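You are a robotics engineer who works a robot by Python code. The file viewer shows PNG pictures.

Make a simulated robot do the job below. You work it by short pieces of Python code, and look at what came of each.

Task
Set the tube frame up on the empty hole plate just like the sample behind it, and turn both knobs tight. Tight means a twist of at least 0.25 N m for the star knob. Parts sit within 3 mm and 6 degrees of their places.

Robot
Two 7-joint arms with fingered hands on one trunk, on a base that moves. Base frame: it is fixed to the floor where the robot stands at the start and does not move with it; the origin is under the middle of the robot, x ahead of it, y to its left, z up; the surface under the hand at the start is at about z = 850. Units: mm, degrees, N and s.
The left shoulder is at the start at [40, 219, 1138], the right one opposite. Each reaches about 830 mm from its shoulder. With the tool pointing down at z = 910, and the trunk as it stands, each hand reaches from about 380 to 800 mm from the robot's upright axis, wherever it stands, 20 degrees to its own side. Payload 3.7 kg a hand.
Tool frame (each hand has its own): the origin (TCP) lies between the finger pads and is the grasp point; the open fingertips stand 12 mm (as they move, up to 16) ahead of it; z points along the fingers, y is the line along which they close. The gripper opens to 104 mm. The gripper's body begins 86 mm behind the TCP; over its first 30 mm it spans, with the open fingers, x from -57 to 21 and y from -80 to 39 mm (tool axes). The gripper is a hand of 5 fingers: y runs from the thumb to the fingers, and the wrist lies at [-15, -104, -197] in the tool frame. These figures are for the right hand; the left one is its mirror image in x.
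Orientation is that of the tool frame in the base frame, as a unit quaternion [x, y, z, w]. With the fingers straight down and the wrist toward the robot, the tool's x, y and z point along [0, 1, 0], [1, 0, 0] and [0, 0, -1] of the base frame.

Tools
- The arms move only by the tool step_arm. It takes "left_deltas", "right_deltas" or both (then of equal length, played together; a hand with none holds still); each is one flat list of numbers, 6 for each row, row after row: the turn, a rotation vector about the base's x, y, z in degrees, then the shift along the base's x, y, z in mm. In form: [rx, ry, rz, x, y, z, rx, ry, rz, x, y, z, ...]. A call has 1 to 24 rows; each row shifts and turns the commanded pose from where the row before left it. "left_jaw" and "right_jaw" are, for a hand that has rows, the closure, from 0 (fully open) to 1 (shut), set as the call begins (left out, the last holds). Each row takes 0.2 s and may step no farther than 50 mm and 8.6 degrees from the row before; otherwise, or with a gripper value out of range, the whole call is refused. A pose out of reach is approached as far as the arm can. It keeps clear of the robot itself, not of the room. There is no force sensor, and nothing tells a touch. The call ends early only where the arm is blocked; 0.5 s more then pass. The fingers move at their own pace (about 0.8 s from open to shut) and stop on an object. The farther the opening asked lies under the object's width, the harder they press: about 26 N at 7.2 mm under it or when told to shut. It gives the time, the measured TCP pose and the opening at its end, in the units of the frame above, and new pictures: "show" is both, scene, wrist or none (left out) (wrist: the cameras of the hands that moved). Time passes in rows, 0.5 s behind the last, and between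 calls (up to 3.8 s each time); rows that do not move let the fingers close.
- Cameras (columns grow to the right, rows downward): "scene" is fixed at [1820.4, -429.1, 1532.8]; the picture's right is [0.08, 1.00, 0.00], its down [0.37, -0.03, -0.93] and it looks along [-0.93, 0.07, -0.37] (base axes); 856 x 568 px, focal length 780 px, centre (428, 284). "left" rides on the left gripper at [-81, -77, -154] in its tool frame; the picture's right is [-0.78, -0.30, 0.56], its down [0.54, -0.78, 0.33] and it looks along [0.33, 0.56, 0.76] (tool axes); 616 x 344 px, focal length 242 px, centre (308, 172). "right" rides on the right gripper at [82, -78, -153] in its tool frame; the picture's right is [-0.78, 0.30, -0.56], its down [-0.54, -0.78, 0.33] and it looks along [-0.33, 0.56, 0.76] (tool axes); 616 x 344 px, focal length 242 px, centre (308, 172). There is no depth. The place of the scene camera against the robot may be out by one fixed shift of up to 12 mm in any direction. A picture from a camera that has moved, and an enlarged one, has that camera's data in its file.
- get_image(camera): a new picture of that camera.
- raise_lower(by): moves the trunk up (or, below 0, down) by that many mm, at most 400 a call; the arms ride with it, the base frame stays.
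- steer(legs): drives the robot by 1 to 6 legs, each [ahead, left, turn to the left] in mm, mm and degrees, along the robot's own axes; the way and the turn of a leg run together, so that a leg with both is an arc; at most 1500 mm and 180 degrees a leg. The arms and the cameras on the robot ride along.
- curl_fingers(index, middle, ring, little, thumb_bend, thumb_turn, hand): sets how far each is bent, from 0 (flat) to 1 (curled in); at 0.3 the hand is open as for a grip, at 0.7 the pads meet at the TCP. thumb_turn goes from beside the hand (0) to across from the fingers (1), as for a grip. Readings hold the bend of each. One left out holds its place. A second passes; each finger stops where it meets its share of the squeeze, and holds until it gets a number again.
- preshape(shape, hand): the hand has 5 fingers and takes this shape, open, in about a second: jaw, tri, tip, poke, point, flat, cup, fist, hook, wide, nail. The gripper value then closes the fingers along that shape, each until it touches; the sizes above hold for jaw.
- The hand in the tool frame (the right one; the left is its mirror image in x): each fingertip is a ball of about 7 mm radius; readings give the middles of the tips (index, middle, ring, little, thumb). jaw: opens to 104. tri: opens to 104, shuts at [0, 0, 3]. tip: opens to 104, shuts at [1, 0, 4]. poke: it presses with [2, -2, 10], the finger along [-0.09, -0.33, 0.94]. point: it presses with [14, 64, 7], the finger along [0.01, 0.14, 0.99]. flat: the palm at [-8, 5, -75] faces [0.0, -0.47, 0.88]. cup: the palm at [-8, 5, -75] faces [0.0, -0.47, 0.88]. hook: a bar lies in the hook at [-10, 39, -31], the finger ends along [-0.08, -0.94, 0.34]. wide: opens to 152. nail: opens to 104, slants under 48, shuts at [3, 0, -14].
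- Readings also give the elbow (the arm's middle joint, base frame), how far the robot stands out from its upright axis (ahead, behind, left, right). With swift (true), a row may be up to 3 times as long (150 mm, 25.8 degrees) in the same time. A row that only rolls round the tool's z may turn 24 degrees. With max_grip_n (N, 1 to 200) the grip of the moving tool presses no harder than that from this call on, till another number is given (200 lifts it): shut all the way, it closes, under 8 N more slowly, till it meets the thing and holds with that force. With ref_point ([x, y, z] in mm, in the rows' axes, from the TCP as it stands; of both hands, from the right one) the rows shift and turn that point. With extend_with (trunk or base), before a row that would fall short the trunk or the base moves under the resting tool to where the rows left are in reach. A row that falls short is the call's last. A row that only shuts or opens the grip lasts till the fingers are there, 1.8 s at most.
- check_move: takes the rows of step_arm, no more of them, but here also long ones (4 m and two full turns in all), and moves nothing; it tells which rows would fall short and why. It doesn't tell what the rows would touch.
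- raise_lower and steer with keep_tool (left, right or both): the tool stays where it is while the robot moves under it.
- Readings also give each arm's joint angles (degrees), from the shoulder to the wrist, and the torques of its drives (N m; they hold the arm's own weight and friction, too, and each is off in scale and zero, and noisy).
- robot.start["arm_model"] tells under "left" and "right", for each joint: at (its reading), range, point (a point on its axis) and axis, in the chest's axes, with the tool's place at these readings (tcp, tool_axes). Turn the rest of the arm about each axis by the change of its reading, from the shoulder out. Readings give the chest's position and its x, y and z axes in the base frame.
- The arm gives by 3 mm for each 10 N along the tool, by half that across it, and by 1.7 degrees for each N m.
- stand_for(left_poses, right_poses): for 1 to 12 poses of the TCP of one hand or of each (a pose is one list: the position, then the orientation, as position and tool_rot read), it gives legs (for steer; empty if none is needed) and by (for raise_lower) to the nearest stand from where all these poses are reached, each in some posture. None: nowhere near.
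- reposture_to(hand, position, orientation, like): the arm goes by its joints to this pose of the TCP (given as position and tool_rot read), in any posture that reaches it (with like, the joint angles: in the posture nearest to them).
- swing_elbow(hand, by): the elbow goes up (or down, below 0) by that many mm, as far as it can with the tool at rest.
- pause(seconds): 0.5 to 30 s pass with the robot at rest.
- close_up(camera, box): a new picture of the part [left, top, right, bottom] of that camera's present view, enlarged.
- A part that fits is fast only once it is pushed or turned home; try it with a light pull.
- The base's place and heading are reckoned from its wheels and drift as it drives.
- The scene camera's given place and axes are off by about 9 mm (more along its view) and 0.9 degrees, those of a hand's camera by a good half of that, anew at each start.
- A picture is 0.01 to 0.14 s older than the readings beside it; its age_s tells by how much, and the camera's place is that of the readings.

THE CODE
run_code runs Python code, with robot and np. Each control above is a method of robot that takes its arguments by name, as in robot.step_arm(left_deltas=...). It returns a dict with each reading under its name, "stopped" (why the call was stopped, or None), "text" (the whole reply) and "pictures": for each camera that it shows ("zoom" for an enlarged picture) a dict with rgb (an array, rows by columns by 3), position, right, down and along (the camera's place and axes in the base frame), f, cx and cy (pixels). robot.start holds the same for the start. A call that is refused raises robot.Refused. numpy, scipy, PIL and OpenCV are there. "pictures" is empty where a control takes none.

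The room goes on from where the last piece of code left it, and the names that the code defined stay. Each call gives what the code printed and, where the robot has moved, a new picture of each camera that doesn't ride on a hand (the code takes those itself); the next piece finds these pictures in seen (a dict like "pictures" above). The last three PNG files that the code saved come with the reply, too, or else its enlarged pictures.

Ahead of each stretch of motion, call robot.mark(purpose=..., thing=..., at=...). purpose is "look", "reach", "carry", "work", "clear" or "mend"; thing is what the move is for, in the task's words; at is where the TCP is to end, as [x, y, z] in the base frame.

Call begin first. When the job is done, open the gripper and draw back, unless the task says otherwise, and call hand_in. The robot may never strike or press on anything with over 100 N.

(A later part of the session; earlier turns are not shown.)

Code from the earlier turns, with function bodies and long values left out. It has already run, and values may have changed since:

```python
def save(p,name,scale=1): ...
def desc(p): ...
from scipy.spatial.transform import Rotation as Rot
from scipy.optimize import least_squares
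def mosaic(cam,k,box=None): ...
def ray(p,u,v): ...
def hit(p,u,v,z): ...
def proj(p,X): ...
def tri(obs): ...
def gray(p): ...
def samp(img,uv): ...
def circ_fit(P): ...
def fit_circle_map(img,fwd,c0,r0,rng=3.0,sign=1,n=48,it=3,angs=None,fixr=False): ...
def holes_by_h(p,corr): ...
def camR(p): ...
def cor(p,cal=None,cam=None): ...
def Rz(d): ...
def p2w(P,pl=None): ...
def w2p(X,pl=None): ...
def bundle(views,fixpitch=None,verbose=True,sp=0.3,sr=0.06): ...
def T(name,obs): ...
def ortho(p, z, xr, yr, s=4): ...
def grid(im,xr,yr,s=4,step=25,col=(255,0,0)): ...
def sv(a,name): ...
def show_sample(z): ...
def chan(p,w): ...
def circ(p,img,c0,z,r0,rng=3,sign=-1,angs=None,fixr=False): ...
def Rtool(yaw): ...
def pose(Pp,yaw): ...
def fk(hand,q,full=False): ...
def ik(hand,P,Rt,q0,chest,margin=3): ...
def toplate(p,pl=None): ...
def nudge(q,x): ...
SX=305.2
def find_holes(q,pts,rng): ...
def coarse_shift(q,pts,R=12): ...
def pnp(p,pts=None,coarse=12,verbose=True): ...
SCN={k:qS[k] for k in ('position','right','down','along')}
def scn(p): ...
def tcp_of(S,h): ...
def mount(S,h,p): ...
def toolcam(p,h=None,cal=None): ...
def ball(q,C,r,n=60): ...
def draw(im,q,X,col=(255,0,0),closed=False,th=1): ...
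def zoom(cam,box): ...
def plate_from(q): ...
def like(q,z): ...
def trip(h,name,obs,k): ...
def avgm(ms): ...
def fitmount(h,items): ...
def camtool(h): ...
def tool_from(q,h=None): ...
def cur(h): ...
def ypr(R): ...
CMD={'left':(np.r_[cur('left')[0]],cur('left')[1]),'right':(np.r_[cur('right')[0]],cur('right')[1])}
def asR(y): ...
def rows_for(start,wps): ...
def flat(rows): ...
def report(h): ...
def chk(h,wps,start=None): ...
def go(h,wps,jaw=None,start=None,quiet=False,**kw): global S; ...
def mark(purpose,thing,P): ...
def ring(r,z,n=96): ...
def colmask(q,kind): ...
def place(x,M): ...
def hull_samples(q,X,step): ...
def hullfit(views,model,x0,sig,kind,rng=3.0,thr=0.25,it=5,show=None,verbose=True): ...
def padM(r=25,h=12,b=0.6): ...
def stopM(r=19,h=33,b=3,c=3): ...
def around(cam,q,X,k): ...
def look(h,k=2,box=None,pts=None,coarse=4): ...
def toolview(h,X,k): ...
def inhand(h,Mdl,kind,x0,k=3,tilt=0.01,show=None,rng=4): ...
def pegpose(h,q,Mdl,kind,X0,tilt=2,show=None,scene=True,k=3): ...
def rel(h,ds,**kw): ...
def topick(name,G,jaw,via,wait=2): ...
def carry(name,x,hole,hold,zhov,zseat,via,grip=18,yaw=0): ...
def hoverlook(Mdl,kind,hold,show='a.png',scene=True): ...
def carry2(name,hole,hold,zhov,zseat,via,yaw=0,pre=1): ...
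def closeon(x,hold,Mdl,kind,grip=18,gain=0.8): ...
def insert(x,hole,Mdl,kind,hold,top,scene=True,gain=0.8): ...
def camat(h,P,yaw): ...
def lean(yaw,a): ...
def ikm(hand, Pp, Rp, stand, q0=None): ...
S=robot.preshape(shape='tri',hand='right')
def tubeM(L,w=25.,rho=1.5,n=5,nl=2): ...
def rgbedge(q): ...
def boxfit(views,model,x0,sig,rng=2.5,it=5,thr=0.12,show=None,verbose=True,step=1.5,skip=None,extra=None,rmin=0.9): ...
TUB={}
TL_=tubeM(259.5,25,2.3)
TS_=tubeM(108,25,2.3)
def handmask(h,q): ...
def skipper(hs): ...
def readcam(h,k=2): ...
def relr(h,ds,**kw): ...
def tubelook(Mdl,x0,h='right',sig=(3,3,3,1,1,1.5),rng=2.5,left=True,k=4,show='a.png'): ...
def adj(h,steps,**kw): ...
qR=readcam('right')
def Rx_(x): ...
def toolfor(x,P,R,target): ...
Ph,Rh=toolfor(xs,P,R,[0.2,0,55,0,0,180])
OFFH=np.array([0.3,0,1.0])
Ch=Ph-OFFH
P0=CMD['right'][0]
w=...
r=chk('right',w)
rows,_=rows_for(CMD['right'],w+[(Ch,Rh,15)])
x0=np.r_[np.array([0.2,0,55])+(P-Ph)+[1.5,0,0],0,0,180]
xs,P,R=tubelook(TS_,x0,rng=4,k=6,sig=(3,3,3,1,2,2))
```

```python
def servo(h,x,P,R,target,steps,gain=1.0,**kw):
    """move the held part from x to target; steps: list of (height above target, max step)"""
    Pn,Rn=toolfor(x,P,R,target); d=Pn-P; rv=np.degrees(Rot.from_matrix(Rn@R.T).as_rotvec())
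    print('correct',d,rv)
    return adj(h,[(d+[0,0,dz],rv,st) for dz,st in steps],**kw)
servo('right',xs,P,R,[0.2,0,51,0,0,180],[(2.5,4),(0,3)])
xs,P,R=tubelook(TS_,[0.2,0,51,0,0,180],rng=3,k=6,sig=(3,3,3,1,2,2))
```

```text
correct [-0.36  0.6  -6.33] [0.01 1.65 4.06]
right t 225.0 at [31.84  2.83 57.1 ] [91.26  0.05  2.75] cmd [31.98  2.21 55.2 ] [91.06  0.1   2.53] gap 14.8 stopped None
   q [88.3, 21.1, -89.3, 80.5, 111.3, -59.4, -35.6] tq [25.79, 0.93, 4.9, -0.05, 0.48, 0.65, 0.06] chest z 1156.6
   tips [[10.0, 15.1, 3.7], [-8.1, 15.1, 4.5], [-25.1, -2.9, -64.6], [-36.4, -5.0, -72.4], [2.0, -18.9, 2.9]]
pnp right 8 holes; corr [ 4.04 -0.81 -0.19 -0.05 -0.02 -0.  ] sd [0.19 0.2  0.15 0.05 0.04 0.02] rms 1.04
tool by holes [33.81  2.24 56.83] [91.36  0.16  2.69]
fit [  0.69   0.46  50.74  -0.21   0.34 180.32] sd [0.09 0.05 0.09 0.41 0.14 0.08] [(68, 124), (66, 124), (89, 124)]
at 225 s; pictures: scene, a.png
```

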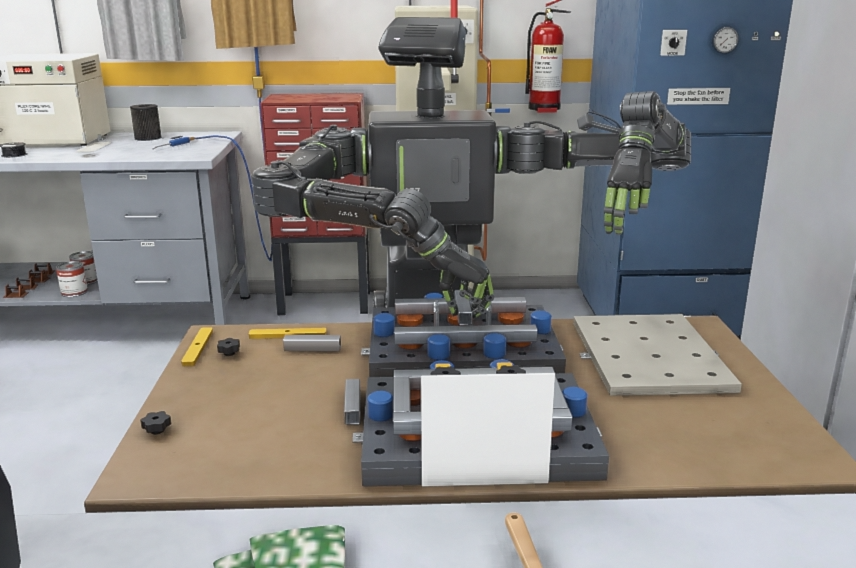

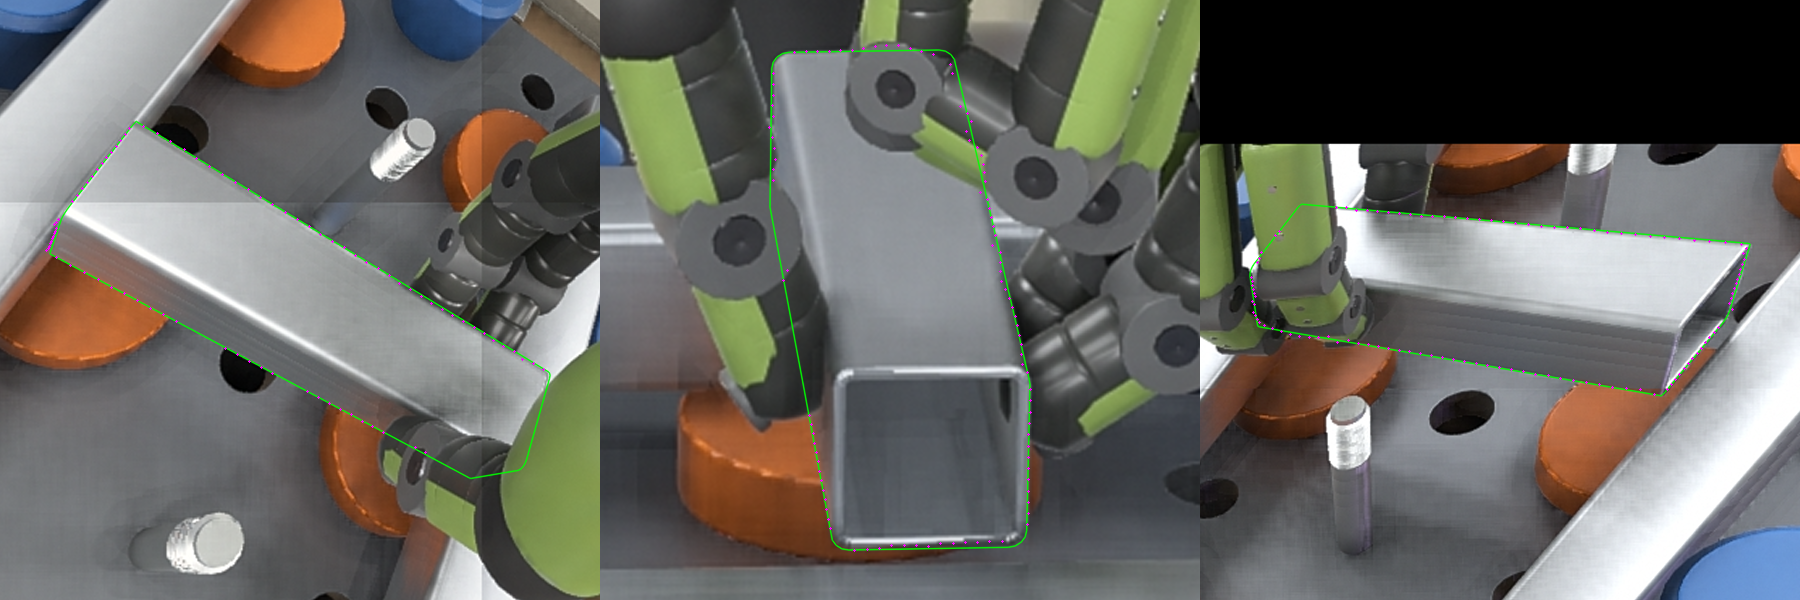

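```python
adj('right',[((-0.5,-0.3,-7),(0,0,0),3.6)])
xs,P,R=tubelook(TS_,[0.2,0.2,43.8,0,0,180],rng=2.5,k=6,sig=(3,3,3,1,2,2))
assert xs[2]<45.8 and abs(xs[4])<2 and abs(xs[0]-0.2)<1.4
servo('right',xs,P,R,[0.2,0,24.2,0,0,180],[(3,5.5),(0,3)])
xs,P,R=tubelook(TS_,[0.2,0,24.6,0,0,180],rng=2.0,k=6,sig=(3,3,3,1,2,2))
```

```text
right t 225.8 at [30.02  3.28 50.8 ] [91.26  0.05  2.75] cmd [31.48  1.91 48.2 ] [91.06  0.1   2.53] gap 14.8 stopped None
   q [87.5, 21.1, -89.5, 80.5, 110.8, -58.8, -35.8] tq [25.06, 0.9, 4.61, -0.4, 0.5, 0.66, 0.0] chest z 1156.6
   tips [[10.0, 15.1, 3.7], [-8.1, 15.1, 4.5], [-25.1, -2.9, -64.6], [-36.4, -5.0, -72.4], [2.0, -18.9, 2.9]]
pnp right 7 holes; corr [ 4.3  -1.77 -0.3  -0.03  0.02  0.07] sd [0.17 0.18 0.14 0.05 0.04 0.02] rms 0.52
tool by holes [33.75  2.16 49.81] [91.28  0.2   2.67]
fit [  0.56   0.43  43.64  -0.32   0.24 180.22] sd [0.1  0.05 0.09 0.42 0.15 0.08] [(68, 122), (66, 122), (80, 122)]
correct [ -0.38  -0.59 -19.29] [ 0.32 -0.24 -0.22]
right t 226.9 at [30.1   0.58 30.  ] [90.8   0.64  2.53] cmd [31.11  1.32 28.91] [90.85  0.42  2.29] gap 14.8 stopped None
   q [86.3, 21.8, -89.5, 81.3, 109.8, -57.6, -35.7] tq [22.63, 0.72, 4.42, 0.11, 0.45, 0.59, 0.02] chest z 1147.4
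   tips [[10.0, 15.1, 3.7], [-8.1, 15.1, 4.5], [-25.1, -2.9, -64.6], [-36.4, -5.0, -72.4], [2.0, -18.9, 2.9]]
pnp right 7 holes; corr [ 4.29 -1.65 -0.76  0.02  0.03  0.02] sd [0.25 0.14 0.12 0.04 0.06 0.02] rms 0.62
tool by holes [33.46  0.29 30.82] [90.78  0.7   2.58]
fit [ -0.01  -1.17  24.58  -0.25   0.09 179.66] sd [0.1  0.05 0.1  0.45 0.18 0.09] [(84, 124), (37, 124), (72, 124)]
at 227 s; pictures: scene, a.png
```

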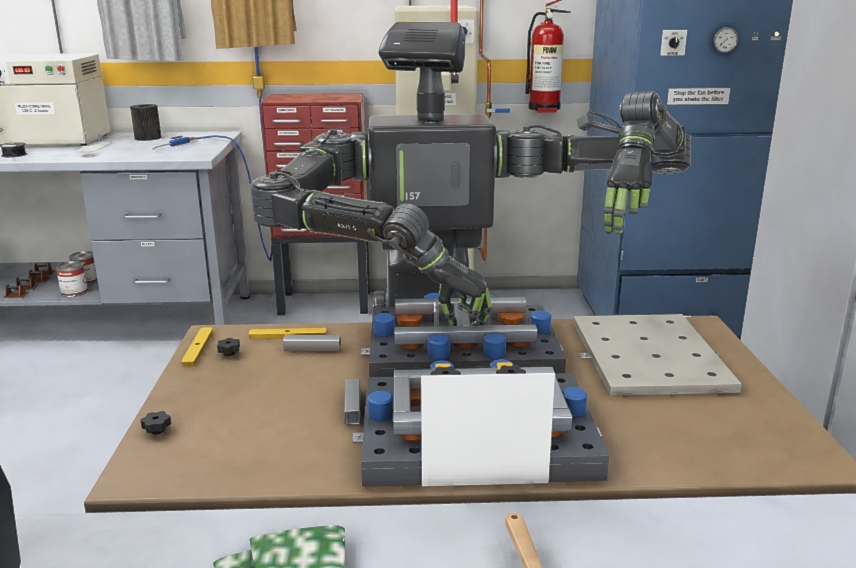

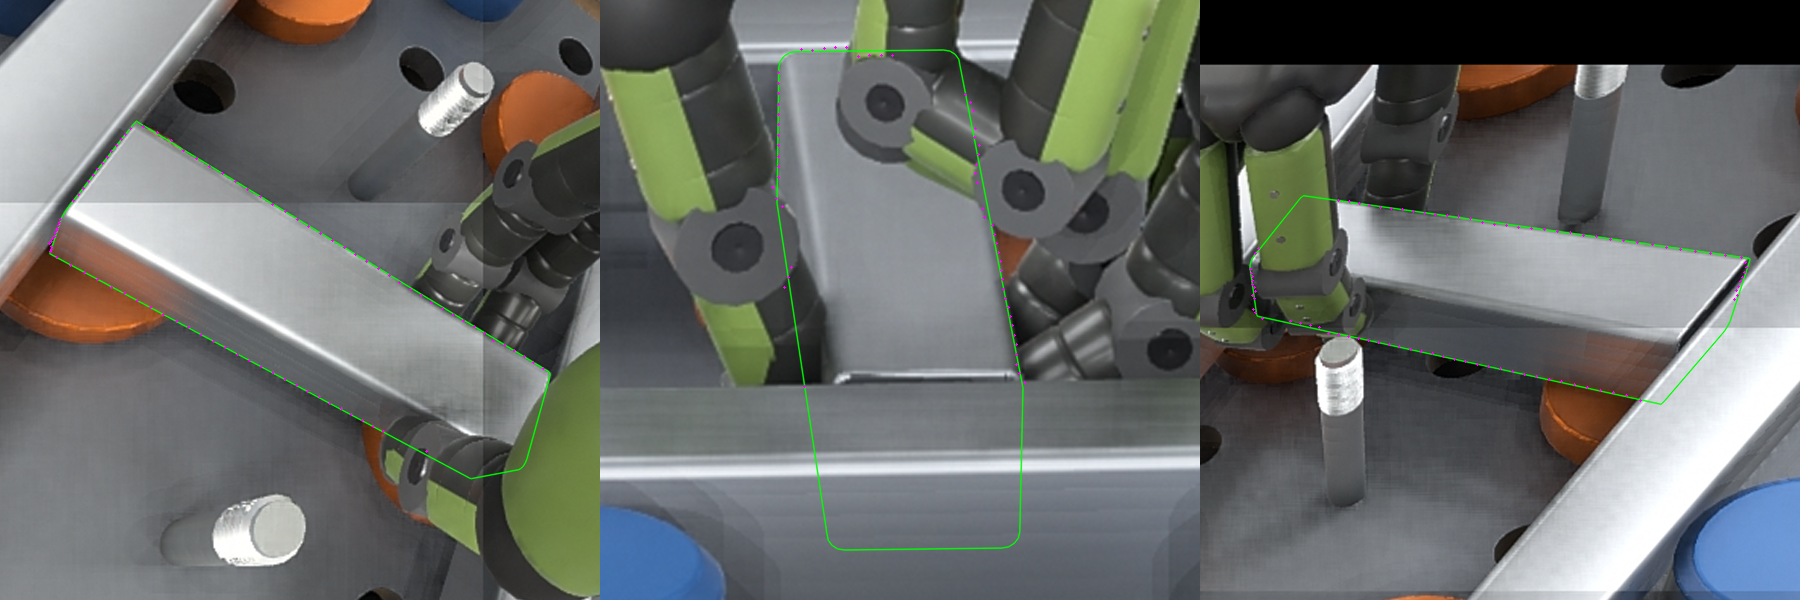

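```python
adj('right',[((0.1,1.3,0.3),(0,0,0.2),2)],quiet=True)
P0,Rr=CMD['right']
OFFR=np.array([0.9,-1.3,1.3])
G1=np.array([170.0,-201.3,-22.0]); C=G1-OFFR; yw=2.1-90
w=['w','w',(P0+[0,0,22],None,22),(P0+[2,-4,64],84,42,8.5),((120,-150,104),-35,48,8.5)]
w2=[(C+[-4,4,90],yw+6,48,8.5),(C+[0,0,56],yw,36),(C+[0,0,38],yw,10)]
r=chk('right',w); assert 'every row is in reach' in r['text']
print(len(rows_for(CMD['right'],w+w2)[0]))
```

```text
19 rows: every row is in reach
right fingertips at the last pose, as now bent (base frame): [[585.0, -441.0, 995.0], [574.0, -455.0, 995.0], [549.0, -458.0, 1064.0], [540.0, -466.0, 1070.0], [553.0, -427.0, 996.0]]
28
at 227 s; pictures: scene
```

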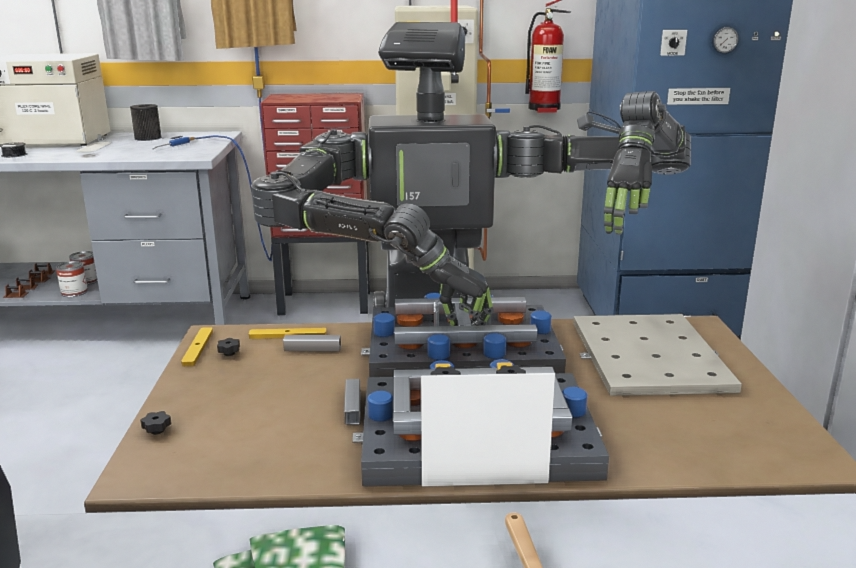

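```python
mark('clear','short tube 1',P0+[0,0,64])
go('right',['w','w',(P0+[0,0,22],None,22),(P0+[1,-1,62],None,42)],jaw=0.64,quiet=True)
SHOLES=[(SX+50.*i,50.*j) for i,j in ((-2,-3),(-2,-2),(-2,0),(-2,2),(-2,3),(-1,3),(-1,-3),(1,-3),(2,-3),(2,-2))]
w=[((120,-150,104),-35,48,8.5)]+w2[:2]+[(C+[0,0,38],yw,18)]
r=chk('right',w); assert 'every row is in reach' in r['text']
mark('reach','short tube 2',G1)
go('right',w)
qR,P,R=look('right',2); save(qR,'b.png')
z=around('scene',SCN,(170,-195,10),6); im=np.ascontiguousarray(z['rgb']).copy()
for t in S['right_fingertips']: draw(im,z,ball(z,P+R@np.array(t),7))
sv(im,'c.png')
qL=pnp(mosaic('left',3,[330,0,616,230]),coarse=3,verbose=False)
xm=boxfit([qL,around('scene',SCN,(0,0,25),6)],lambda x:place(x,TS_),[0,0,24.6,0,0,180],[2,3,0.3,.2,.2,2],rng=2,show='a.png')
```

```text
23 rows: every row is in reach
right fingertips at the last pose, as now bent (base frame): [[625.0, -518.0, 906.0], [607.0, -518.0, 906.0], [590.0, -485.0, 966.0], [578.0, -484.0, 972.0], [615.0, -465.0, 907.0]]
right t 235.0 at [ 167.93 -202.8    15.1 ] [-87.94  -0.23  -0.12] cmd [ 169.1 -200.    14.7] [-87.9   0.    0. ] gap 39.8 stopped None
   q [93.5, 5.2, -110.1, 44.1, 77.1, -101.3, 126.4] tq [28.13, 1.58, 1.93, -2.16, -0.54, -0.24, -0.05] chest z 1144.6
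   tips [[9.6, 26.8, 4.3], [-8.7, 26.4, 4.4], [-25.0, -7.2, -55.9], [-36.8, -7.5, -62.0], [0.2, -27.0, 2.7]]
few holes 2
tool by holes [ 169.12 -202.4    15.88] [-87.99  -0.2   -0.2 ]
fit [ -0.3    1.36  24.84  -0.04   0.02 179.47] sd [0.13 0.06 0.09 0.18 0.13 0.1 ] [(90, 122), (73, 122)]
at 235 s; pictures: scene, b.png, c.png, a.png
```

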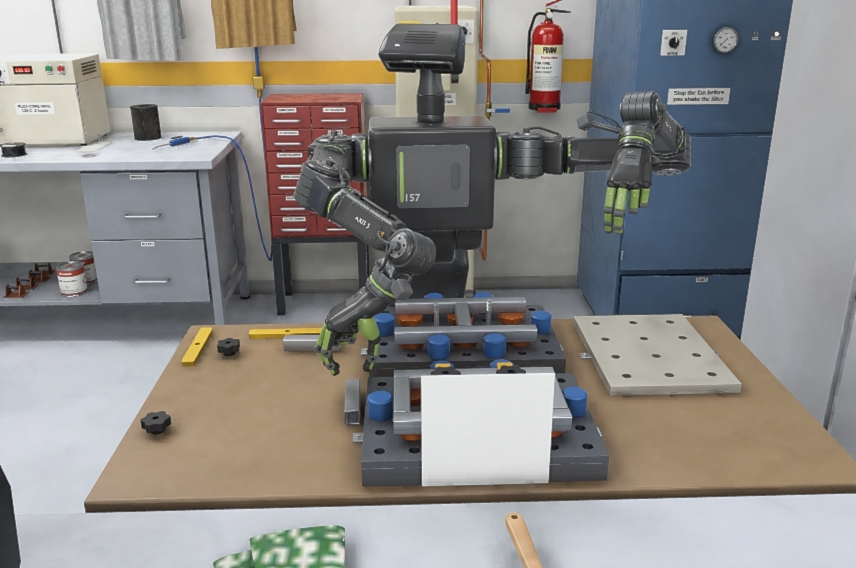

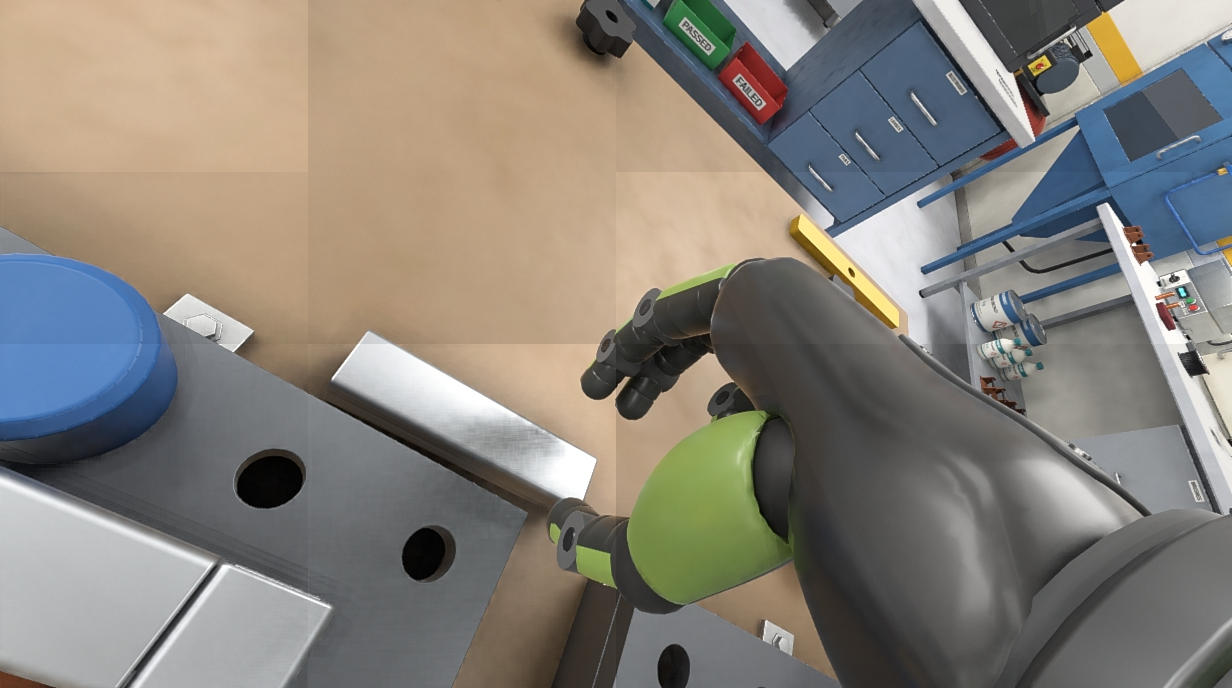

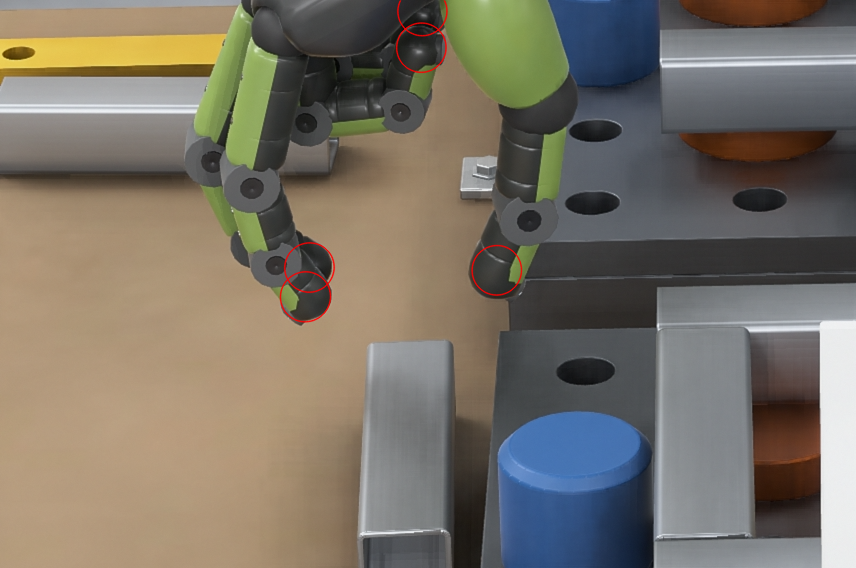

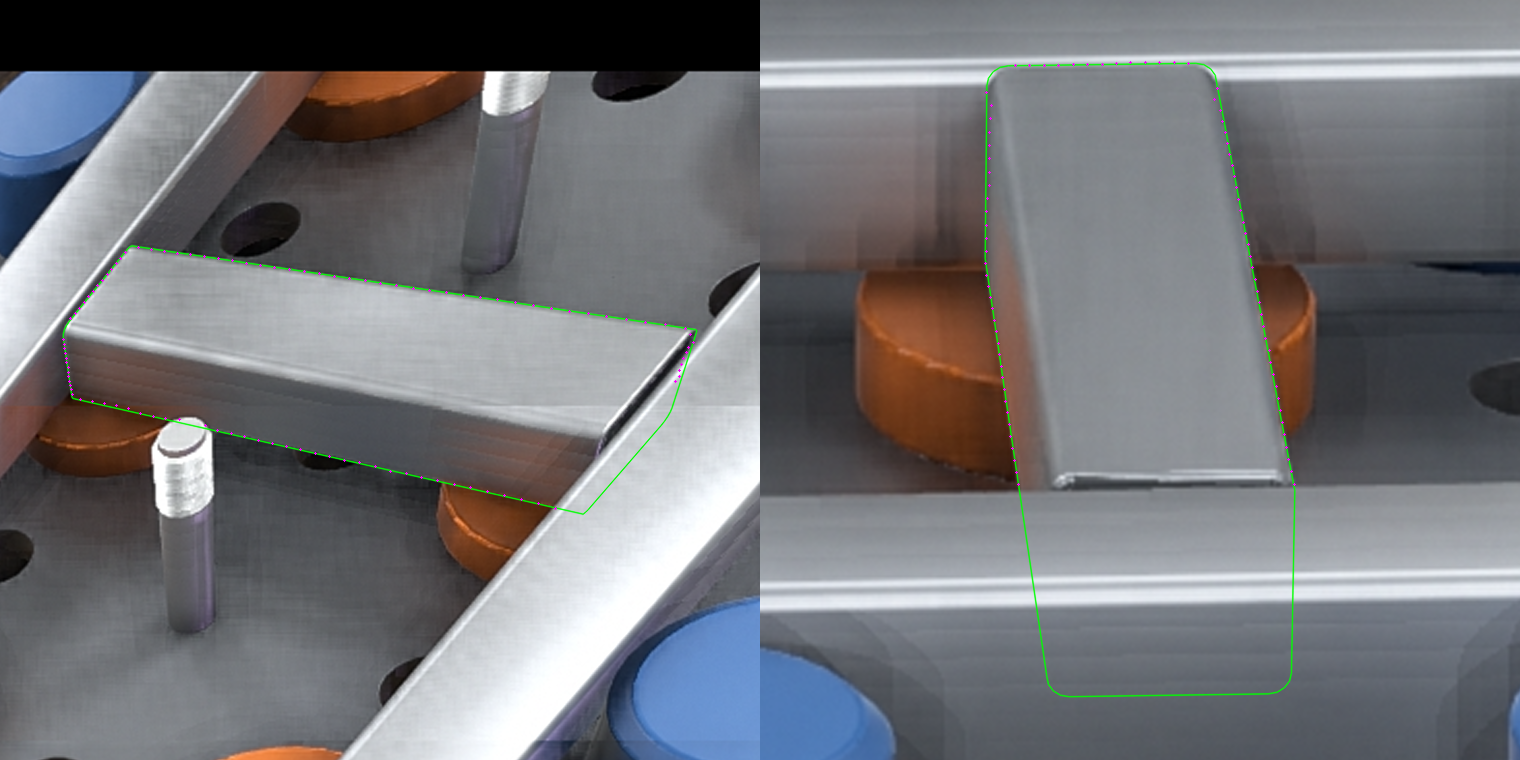

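```python
q0=qR
obs=[((SX-50,-150,0),(270,479)),((SX-100,-150,0),(428,553)),((100,-150,0),(673,667)),((SX-125,-175,0),(528,512))]
for X,uv in obs: print(X,hit(q0,*uv,0))
Pw=np.array([o[0] for o in obs],float); U=np.array([o[1] for o in obs],float)
s=least_squares(lambda x:np.r_[((proj(nudge(q0,x),Pw)-U)/0.8).ravel(),x[:3]/3,x[3:]/0.15],np.zeros(6)); print(s.x,s.fun)
qq=nudge(q0,s.x); P,R=tool_from(qq); print(P,ypr(R))
print('tube corners',hit(qq,596,460,-17.5),hit(qq,369,331,-17.5),hit(qq,332,380,-17.5))
```

```text
(255.2, -150, 0) [ 254.37 -149.46    0.  ]
(205.2, -150, 0) [ 204.57 -149.57    0.  ]
(100, -150, 0) [  99.45 -150.04    0.  ]
(180.2, -175, 0) [ 179.37 -174.8     0.  ]
[ 0.8  -0.43  0.23  0.01 -0.01 -0.13] [ 0.1  -0.41  0.51 -0.16 -0.01  0.62 -0.72  0.1   0.27 -0.14  0.08  0.05 -0.05 -0.85]
[ 169.78 -202.64   16.1 ] [-88.12  -0.19  -0.21]
tube corners [ 153.39 -213.25  -17.5 ] [ 260.97 -209.83  -17.5 ] [ 260.27 -187.36  -17.5 ]
at 235 s; pictures: none, as the robot has not moved
```

```python
rel('right',[((0,0.8,-20),10),((0,0.8,-38),5)])
qR=readcam('right'); P,R=tool_from(qR); print(P,ypr(R))
assert P[2]<-19.5
go('right',['w','w'],jaw=1)
z=around('scene',SCN,(175,-195,-10),6); save(z,'b.png')
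qR=readcam('right'); save(qR,'a.png')
```

```text
right t 236.6 at [ 168.57 -200.48  -21.4 ] [-87.71  -0.23  -0.12] cmd [ 169.1 -199.2  -23.3] [-87.9   0.    0. ] gap 39.8 stopped None
   q [90.2, 4.2, -110.1, 42.1, 75.5, -99.1, 126.9] tq [27.85, 0.87, 2.19, -2.42, -0.52, -0.26, -0.07] chest z 1135.6
   tips [[9.6, 26.8, 4.3], [-8.7, 26.4, 4.4], [-25.0, -7.2, -55.9], [-36.8, -7.5, -62.0], [0.2, -27.0, 2.7]]
[ 168.06 -200.32  -20.57] [-87.84  -0.19  -0.23]
right t 238.7 at [ 168.46 -200.09  -21.3 ] [-87.71  -0.22  -0.24] cmd [ 169.1 -199.2  -23.3] [-87.9   0.    0. ] gap 18.1 stopped None
   q [90.2, 4.2, -110.1, 42.1, 75.5, -99.1, 127.0] tq [28.21, 1.57, 2.02, -2.23, -0.54, -0.28, -0.06] chest z 1135.6
   tips [[7.8, 15.1, 4.0], [-7.5, 16.1, 2.5], [-25.0, -6.7, -62.3], [-36.0, -6.4, -66.9], [0.0, -18.6, 1.8]]
at 239 s; pictures: scene, b.png, a.png
```

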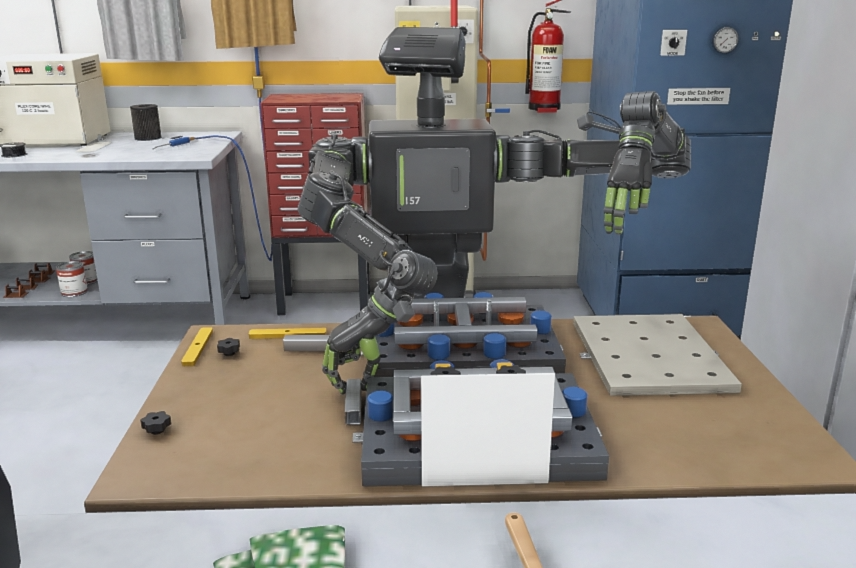

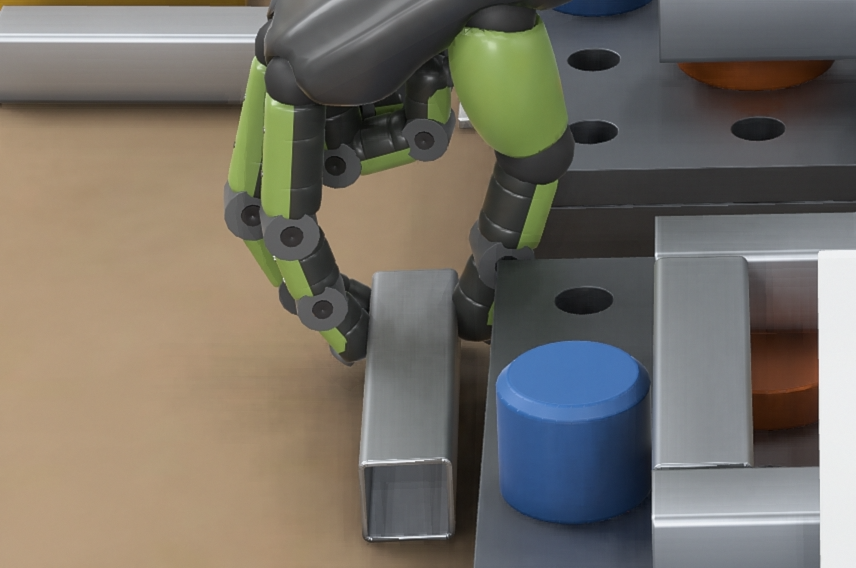

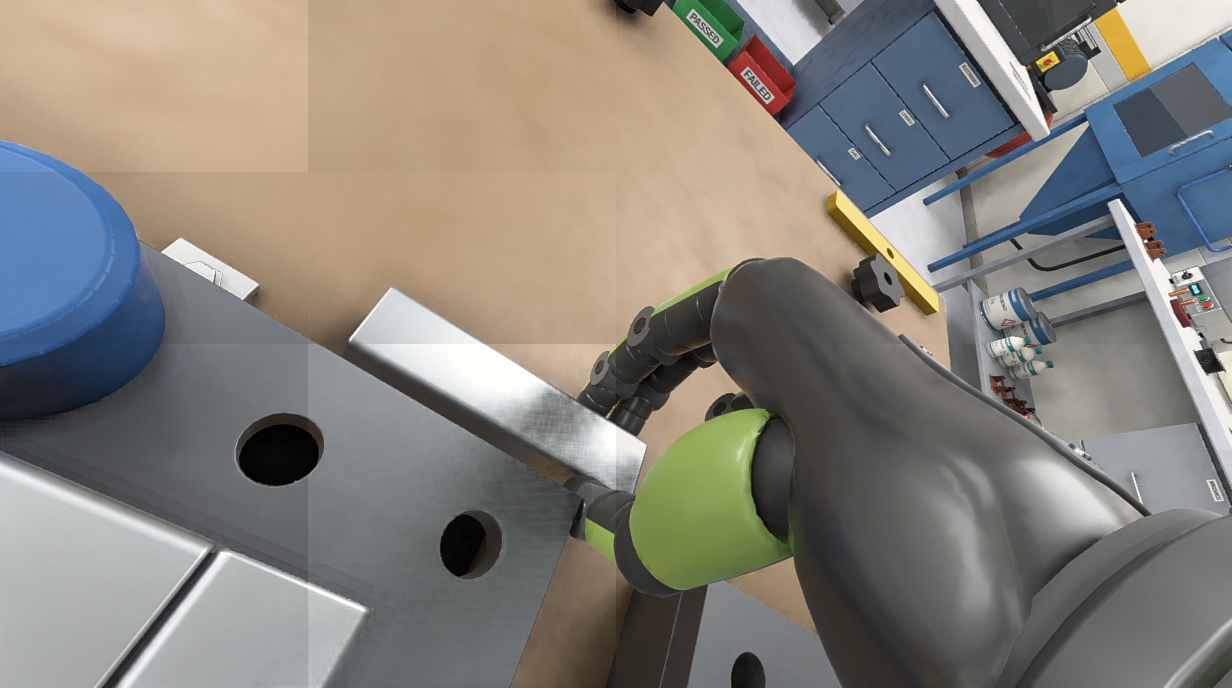

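```python
P0=CMD['right'][0]
mark('carry','short tube 2',(38,-117.5,32))
go('right',[(P0+[-1,-2,10],None,5.2),(P0+[-3,-8,48],None,20)])
qR=readcam('right'); P,R=tool_from(qR); print(P,ypr(R))
x0=TUB['s1'][:6]+[-3,-7,47,0,1,0]
xs=boxfit([qR,around('scene',SCN,x0[:3],6)],lambda x:place(x,TS_),x0,[3,3,4,1,4,3],rng=4.5,it=7,show='a.png',skip=skipper(['right']))
Ph,Rh=toolfor(xs,P,R,[-0.3,-115,56,0,0,180]); print(Ph,ypr(Rh))
```

```text
right t 240.0 at [ 164.26 -207.7    26.8 ] [-87.71  -0.11  -0.12] cmd [ 166.1 -207.2   24.7] [-87.9   0.    0. ] gap 17.7 stopped None
   q [95.1, 7.5, -107.8, 47.8, 76.0, -103.6, 126.7] tq [29.04, 0.84, 2.65, -2.77, -0.61, -0.42, -0.04] chest z 1135.6
   tips [[7.8, 15.1, 4.0], [-9.8, 14.9, 2.7], [-24.5, -4.4, -65.9], [-36.9, -6.2, -71.3], [0.0, -18.6, 1.8]]
[ 164.04 -208.71   26.75] [-87.86  -0.2   -0.08]
fit [ 200.34 -206.72   15.74    0.16    2.45    0.9 ] sd [0.12 0.06 0.12 0.34 0.14 0.09] [(52, 124), (116, 124)]
[  36.46 -113.61   65.45] [91.24  0.4   2.53]
at 240 s; pictures: scene, a.png
```

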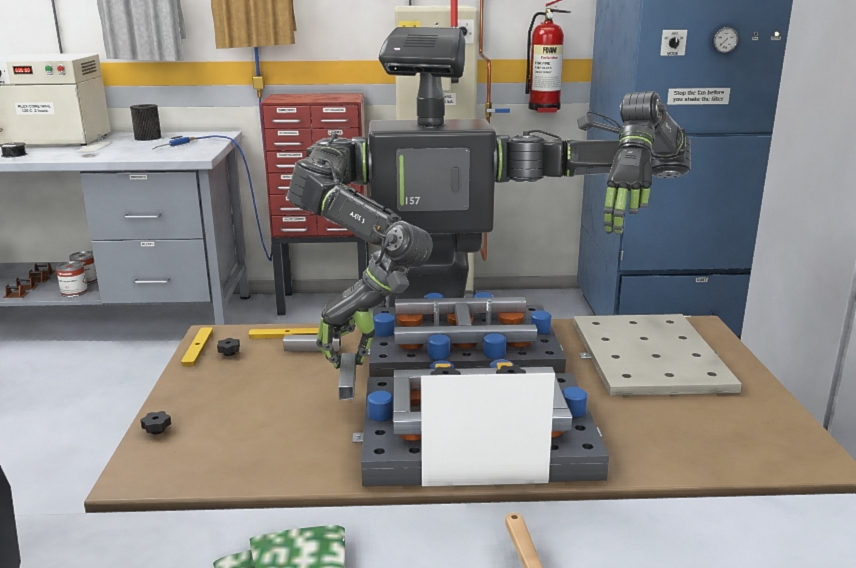

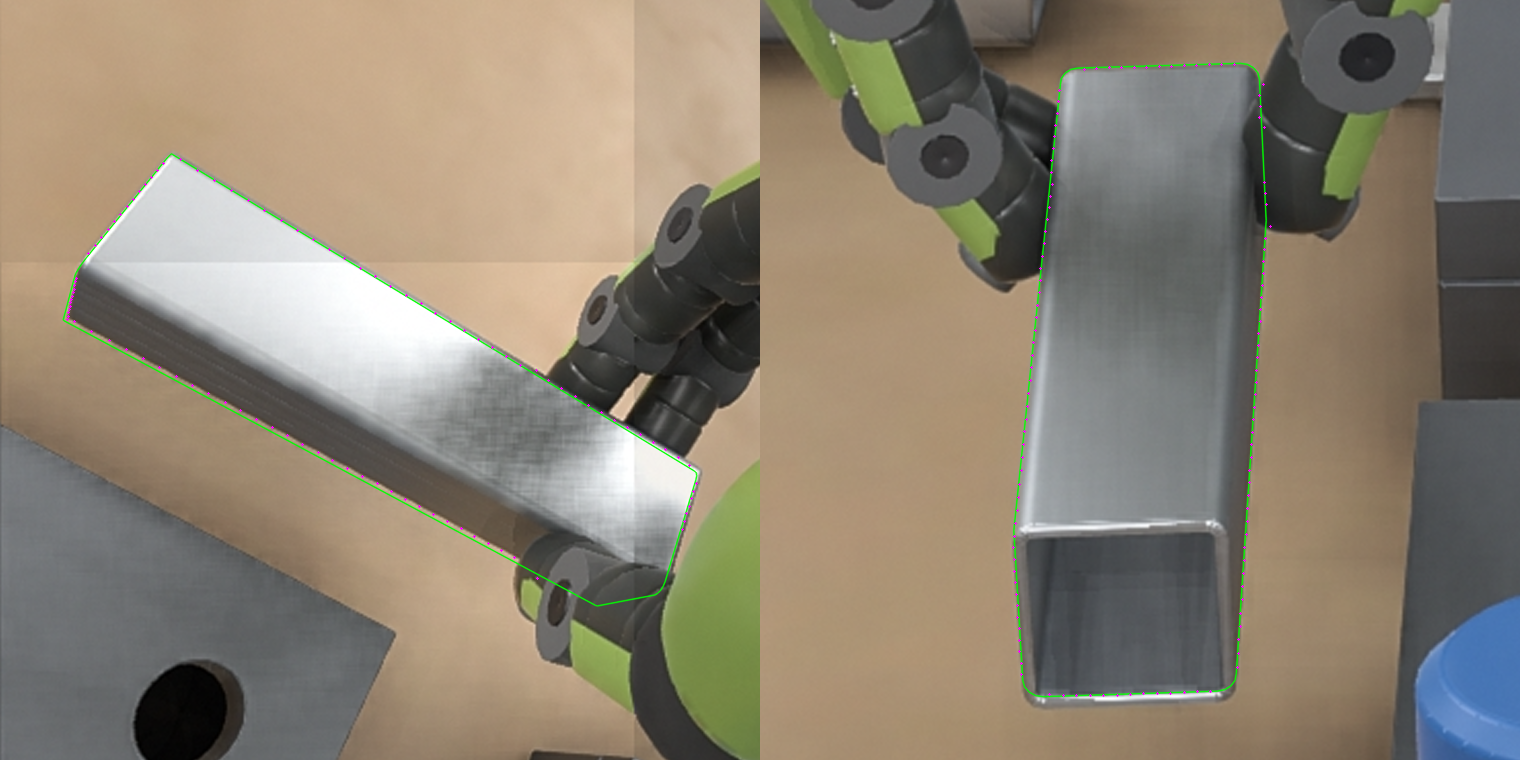

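```python
Ph,Rh=toolfor(xs,P,R,[-0.3,-115,58,0,0,180])
Ch=Ph-np.array([1.5,0,1.8]); P0=CMD['right'][0]
w=[(P0+[-8,-12,52],-72,28,8.5),((135,-215,104),-40,30,8.5),((44,-135,112),66,45,8.5),(Ch+[1,-3,24],Rz(-8)@Rh,22,8.5),(Ch+[0,0,8],Rh,17,8.5),(Ch,Rh,8)]
r=chk('right',w); assert 'every row is in reach' in r['text']
go('right',w)
P,R=cur('right')
x0=np.r_[np.array([-0.3,-115,58])+(P-Ph)+[2.5,0,0],0,-1,180]
xs,P,R=tubelook(TS_,x0,rng=4.5,k=6,sig=(3,3,3,1,2,3),left=False)
```

```text
24 rows: every row is in reach
right fingertips at the last pose, as now bent (base frame): [[476.0, -386.0, 957.0], [494.0, -387.0, 957.0], [512.0, -407.0, 1025.0], [524.0, -409.0, 1030.0], [484.0, -420.0, 959.0]]
right t 245.4 at [  34.88 -114.03   68.2 ] [91.15  0.51  2.76] cmd [  34.96 -113.61   65.65] [91.24  0.4   2.53] gap 17.0 stopped None
   q [91.4, 38.0, -89.0, 86.9, 118.7, -65.5, -45.2] tq [24.4, 0.69, 4.78, -0.6, 0.6, 0.51, 0.07] chest z 1141.4
   tips [[9.4, 14.2, 3.7], [-8.9, 15.8, 4.5], [-24.5, -4.4, -65.9], [-36.9, -6.2, -71.3], [-0.7, -17.3, 1.4]]
pnp right 8 holes; corr [ 3.47 -2.13 -1.64  0.05 -0.12  0.06] sd [0.42 0.17 0.14 0.05 0.09 0.02] rms 0.74
tool by holes [  37.26 -114.94   68.58] [91.18  0.58  2.66]
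fit [   1.18 -117.17   59.05   -0.21   -1.52  182.21] sd [0.12 0.06 0.15 0.37 0.18 0.08] [(85, 124), (77, 124)]
at 245 s; pictures: scene, a.png
```

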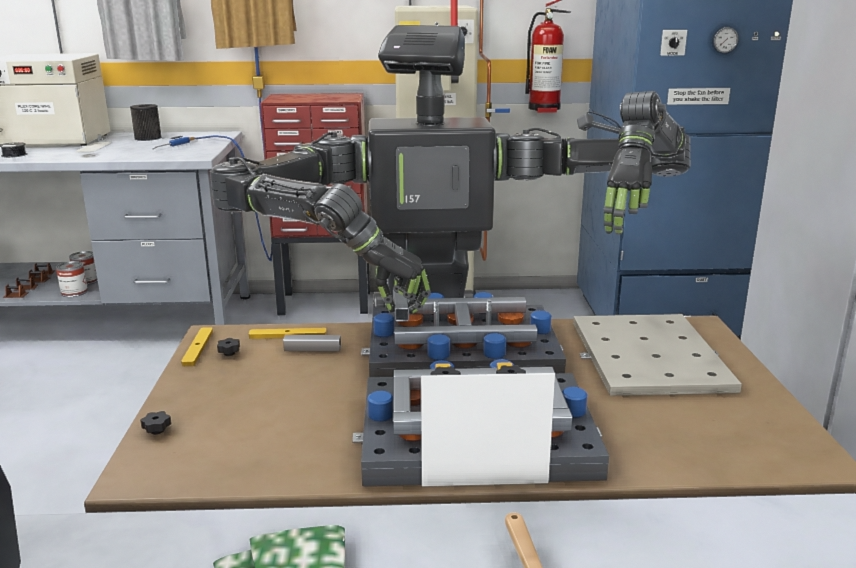

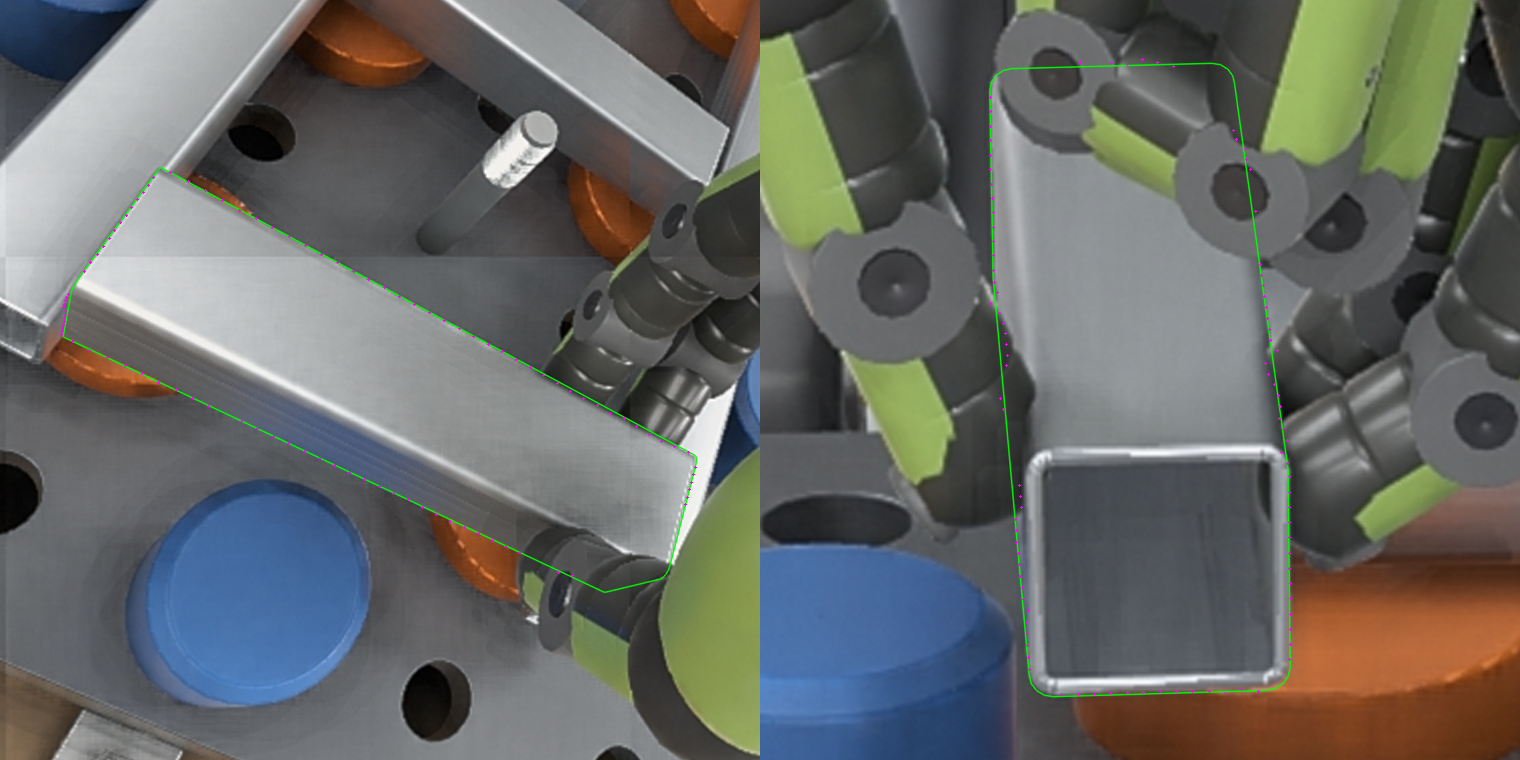

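```python
servo('right',xs,P,R,[-0.1,-116.5,51.3,0,0,180],[(3,5),(0,3)])
xs,P,R=tubelook(TS_,[-0.1,-116.5,51.3,0,0,180],rng=3,k=6,sig=(3,3,3,1,2,2),left=False)
xn=boxfit([look('right',2)[0],around('scene',SCN,(-68,0,25),4)],lambda x:place(x,TL_),[-67.75,0.5,24.6,0,0,89.76],[2,2,0.2,.05,.1,1],rng=1.8,skip=skipper(['right']))
```

```text
correct [-0.98 -0.76 -8.7 ] [ 0.24  1.52 -2.21]
right t 246.4 at [  33.52 -115.57   59.5 ] [89.2   1.12  4.36] cmd [  33.98 -114.37   56.96] [89.03  0.76  4.02] gap 17.0 stopped None
   q [90.2, 38.4, -89.2, 86.8, 118.8, -64.5, -43.9] tq [23.34, 1.67, 4.83, 0.06, 0.64, 0.52, 0.01] chest z 1141.4
   tips [[9.4, 14.2, 3.7], [-8.9, 15.8, 4.5], [-24.5, -4.4, -65.9], [-36.9, -6.2, -71.3], [-0.7, -17.3, 1.4]]
pnp right 8 holes; corr [ 3.62 -2.12 -1.1   0.07 -0.03  0.02] sd [0.2  0.27 0.15 0.07 0.05 0.02] rms 0.67
tool by holes [  36.5  -116.54   59.51] [89.21  1.19  4.31]
fit [   0.15 -117.43   50.97   -0.02   -0.04  180.26] sd [0.11 0.07 0.17 0.38 0.22 0.1 ] [(82, 122), (67, 122)]
pnp right 8 holes; corr [ 3.63 -2.14 -1.11  0.08 -0.03  0.02] sd [0.2  0.27 0.15 0.07 0.05 0.02] rms 0.71
tool by holes [  36.5  -116.54   59.51] [89.21  1.2   4.32]
fit [-67.8    0.34  24.6    0.01  -0.04  89.73] sd [0.05 0.12 0.06 0.04 0.09 0.04] [(152, 224), (140, 224)]
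at 246 s; pictures: scene, a.png
```

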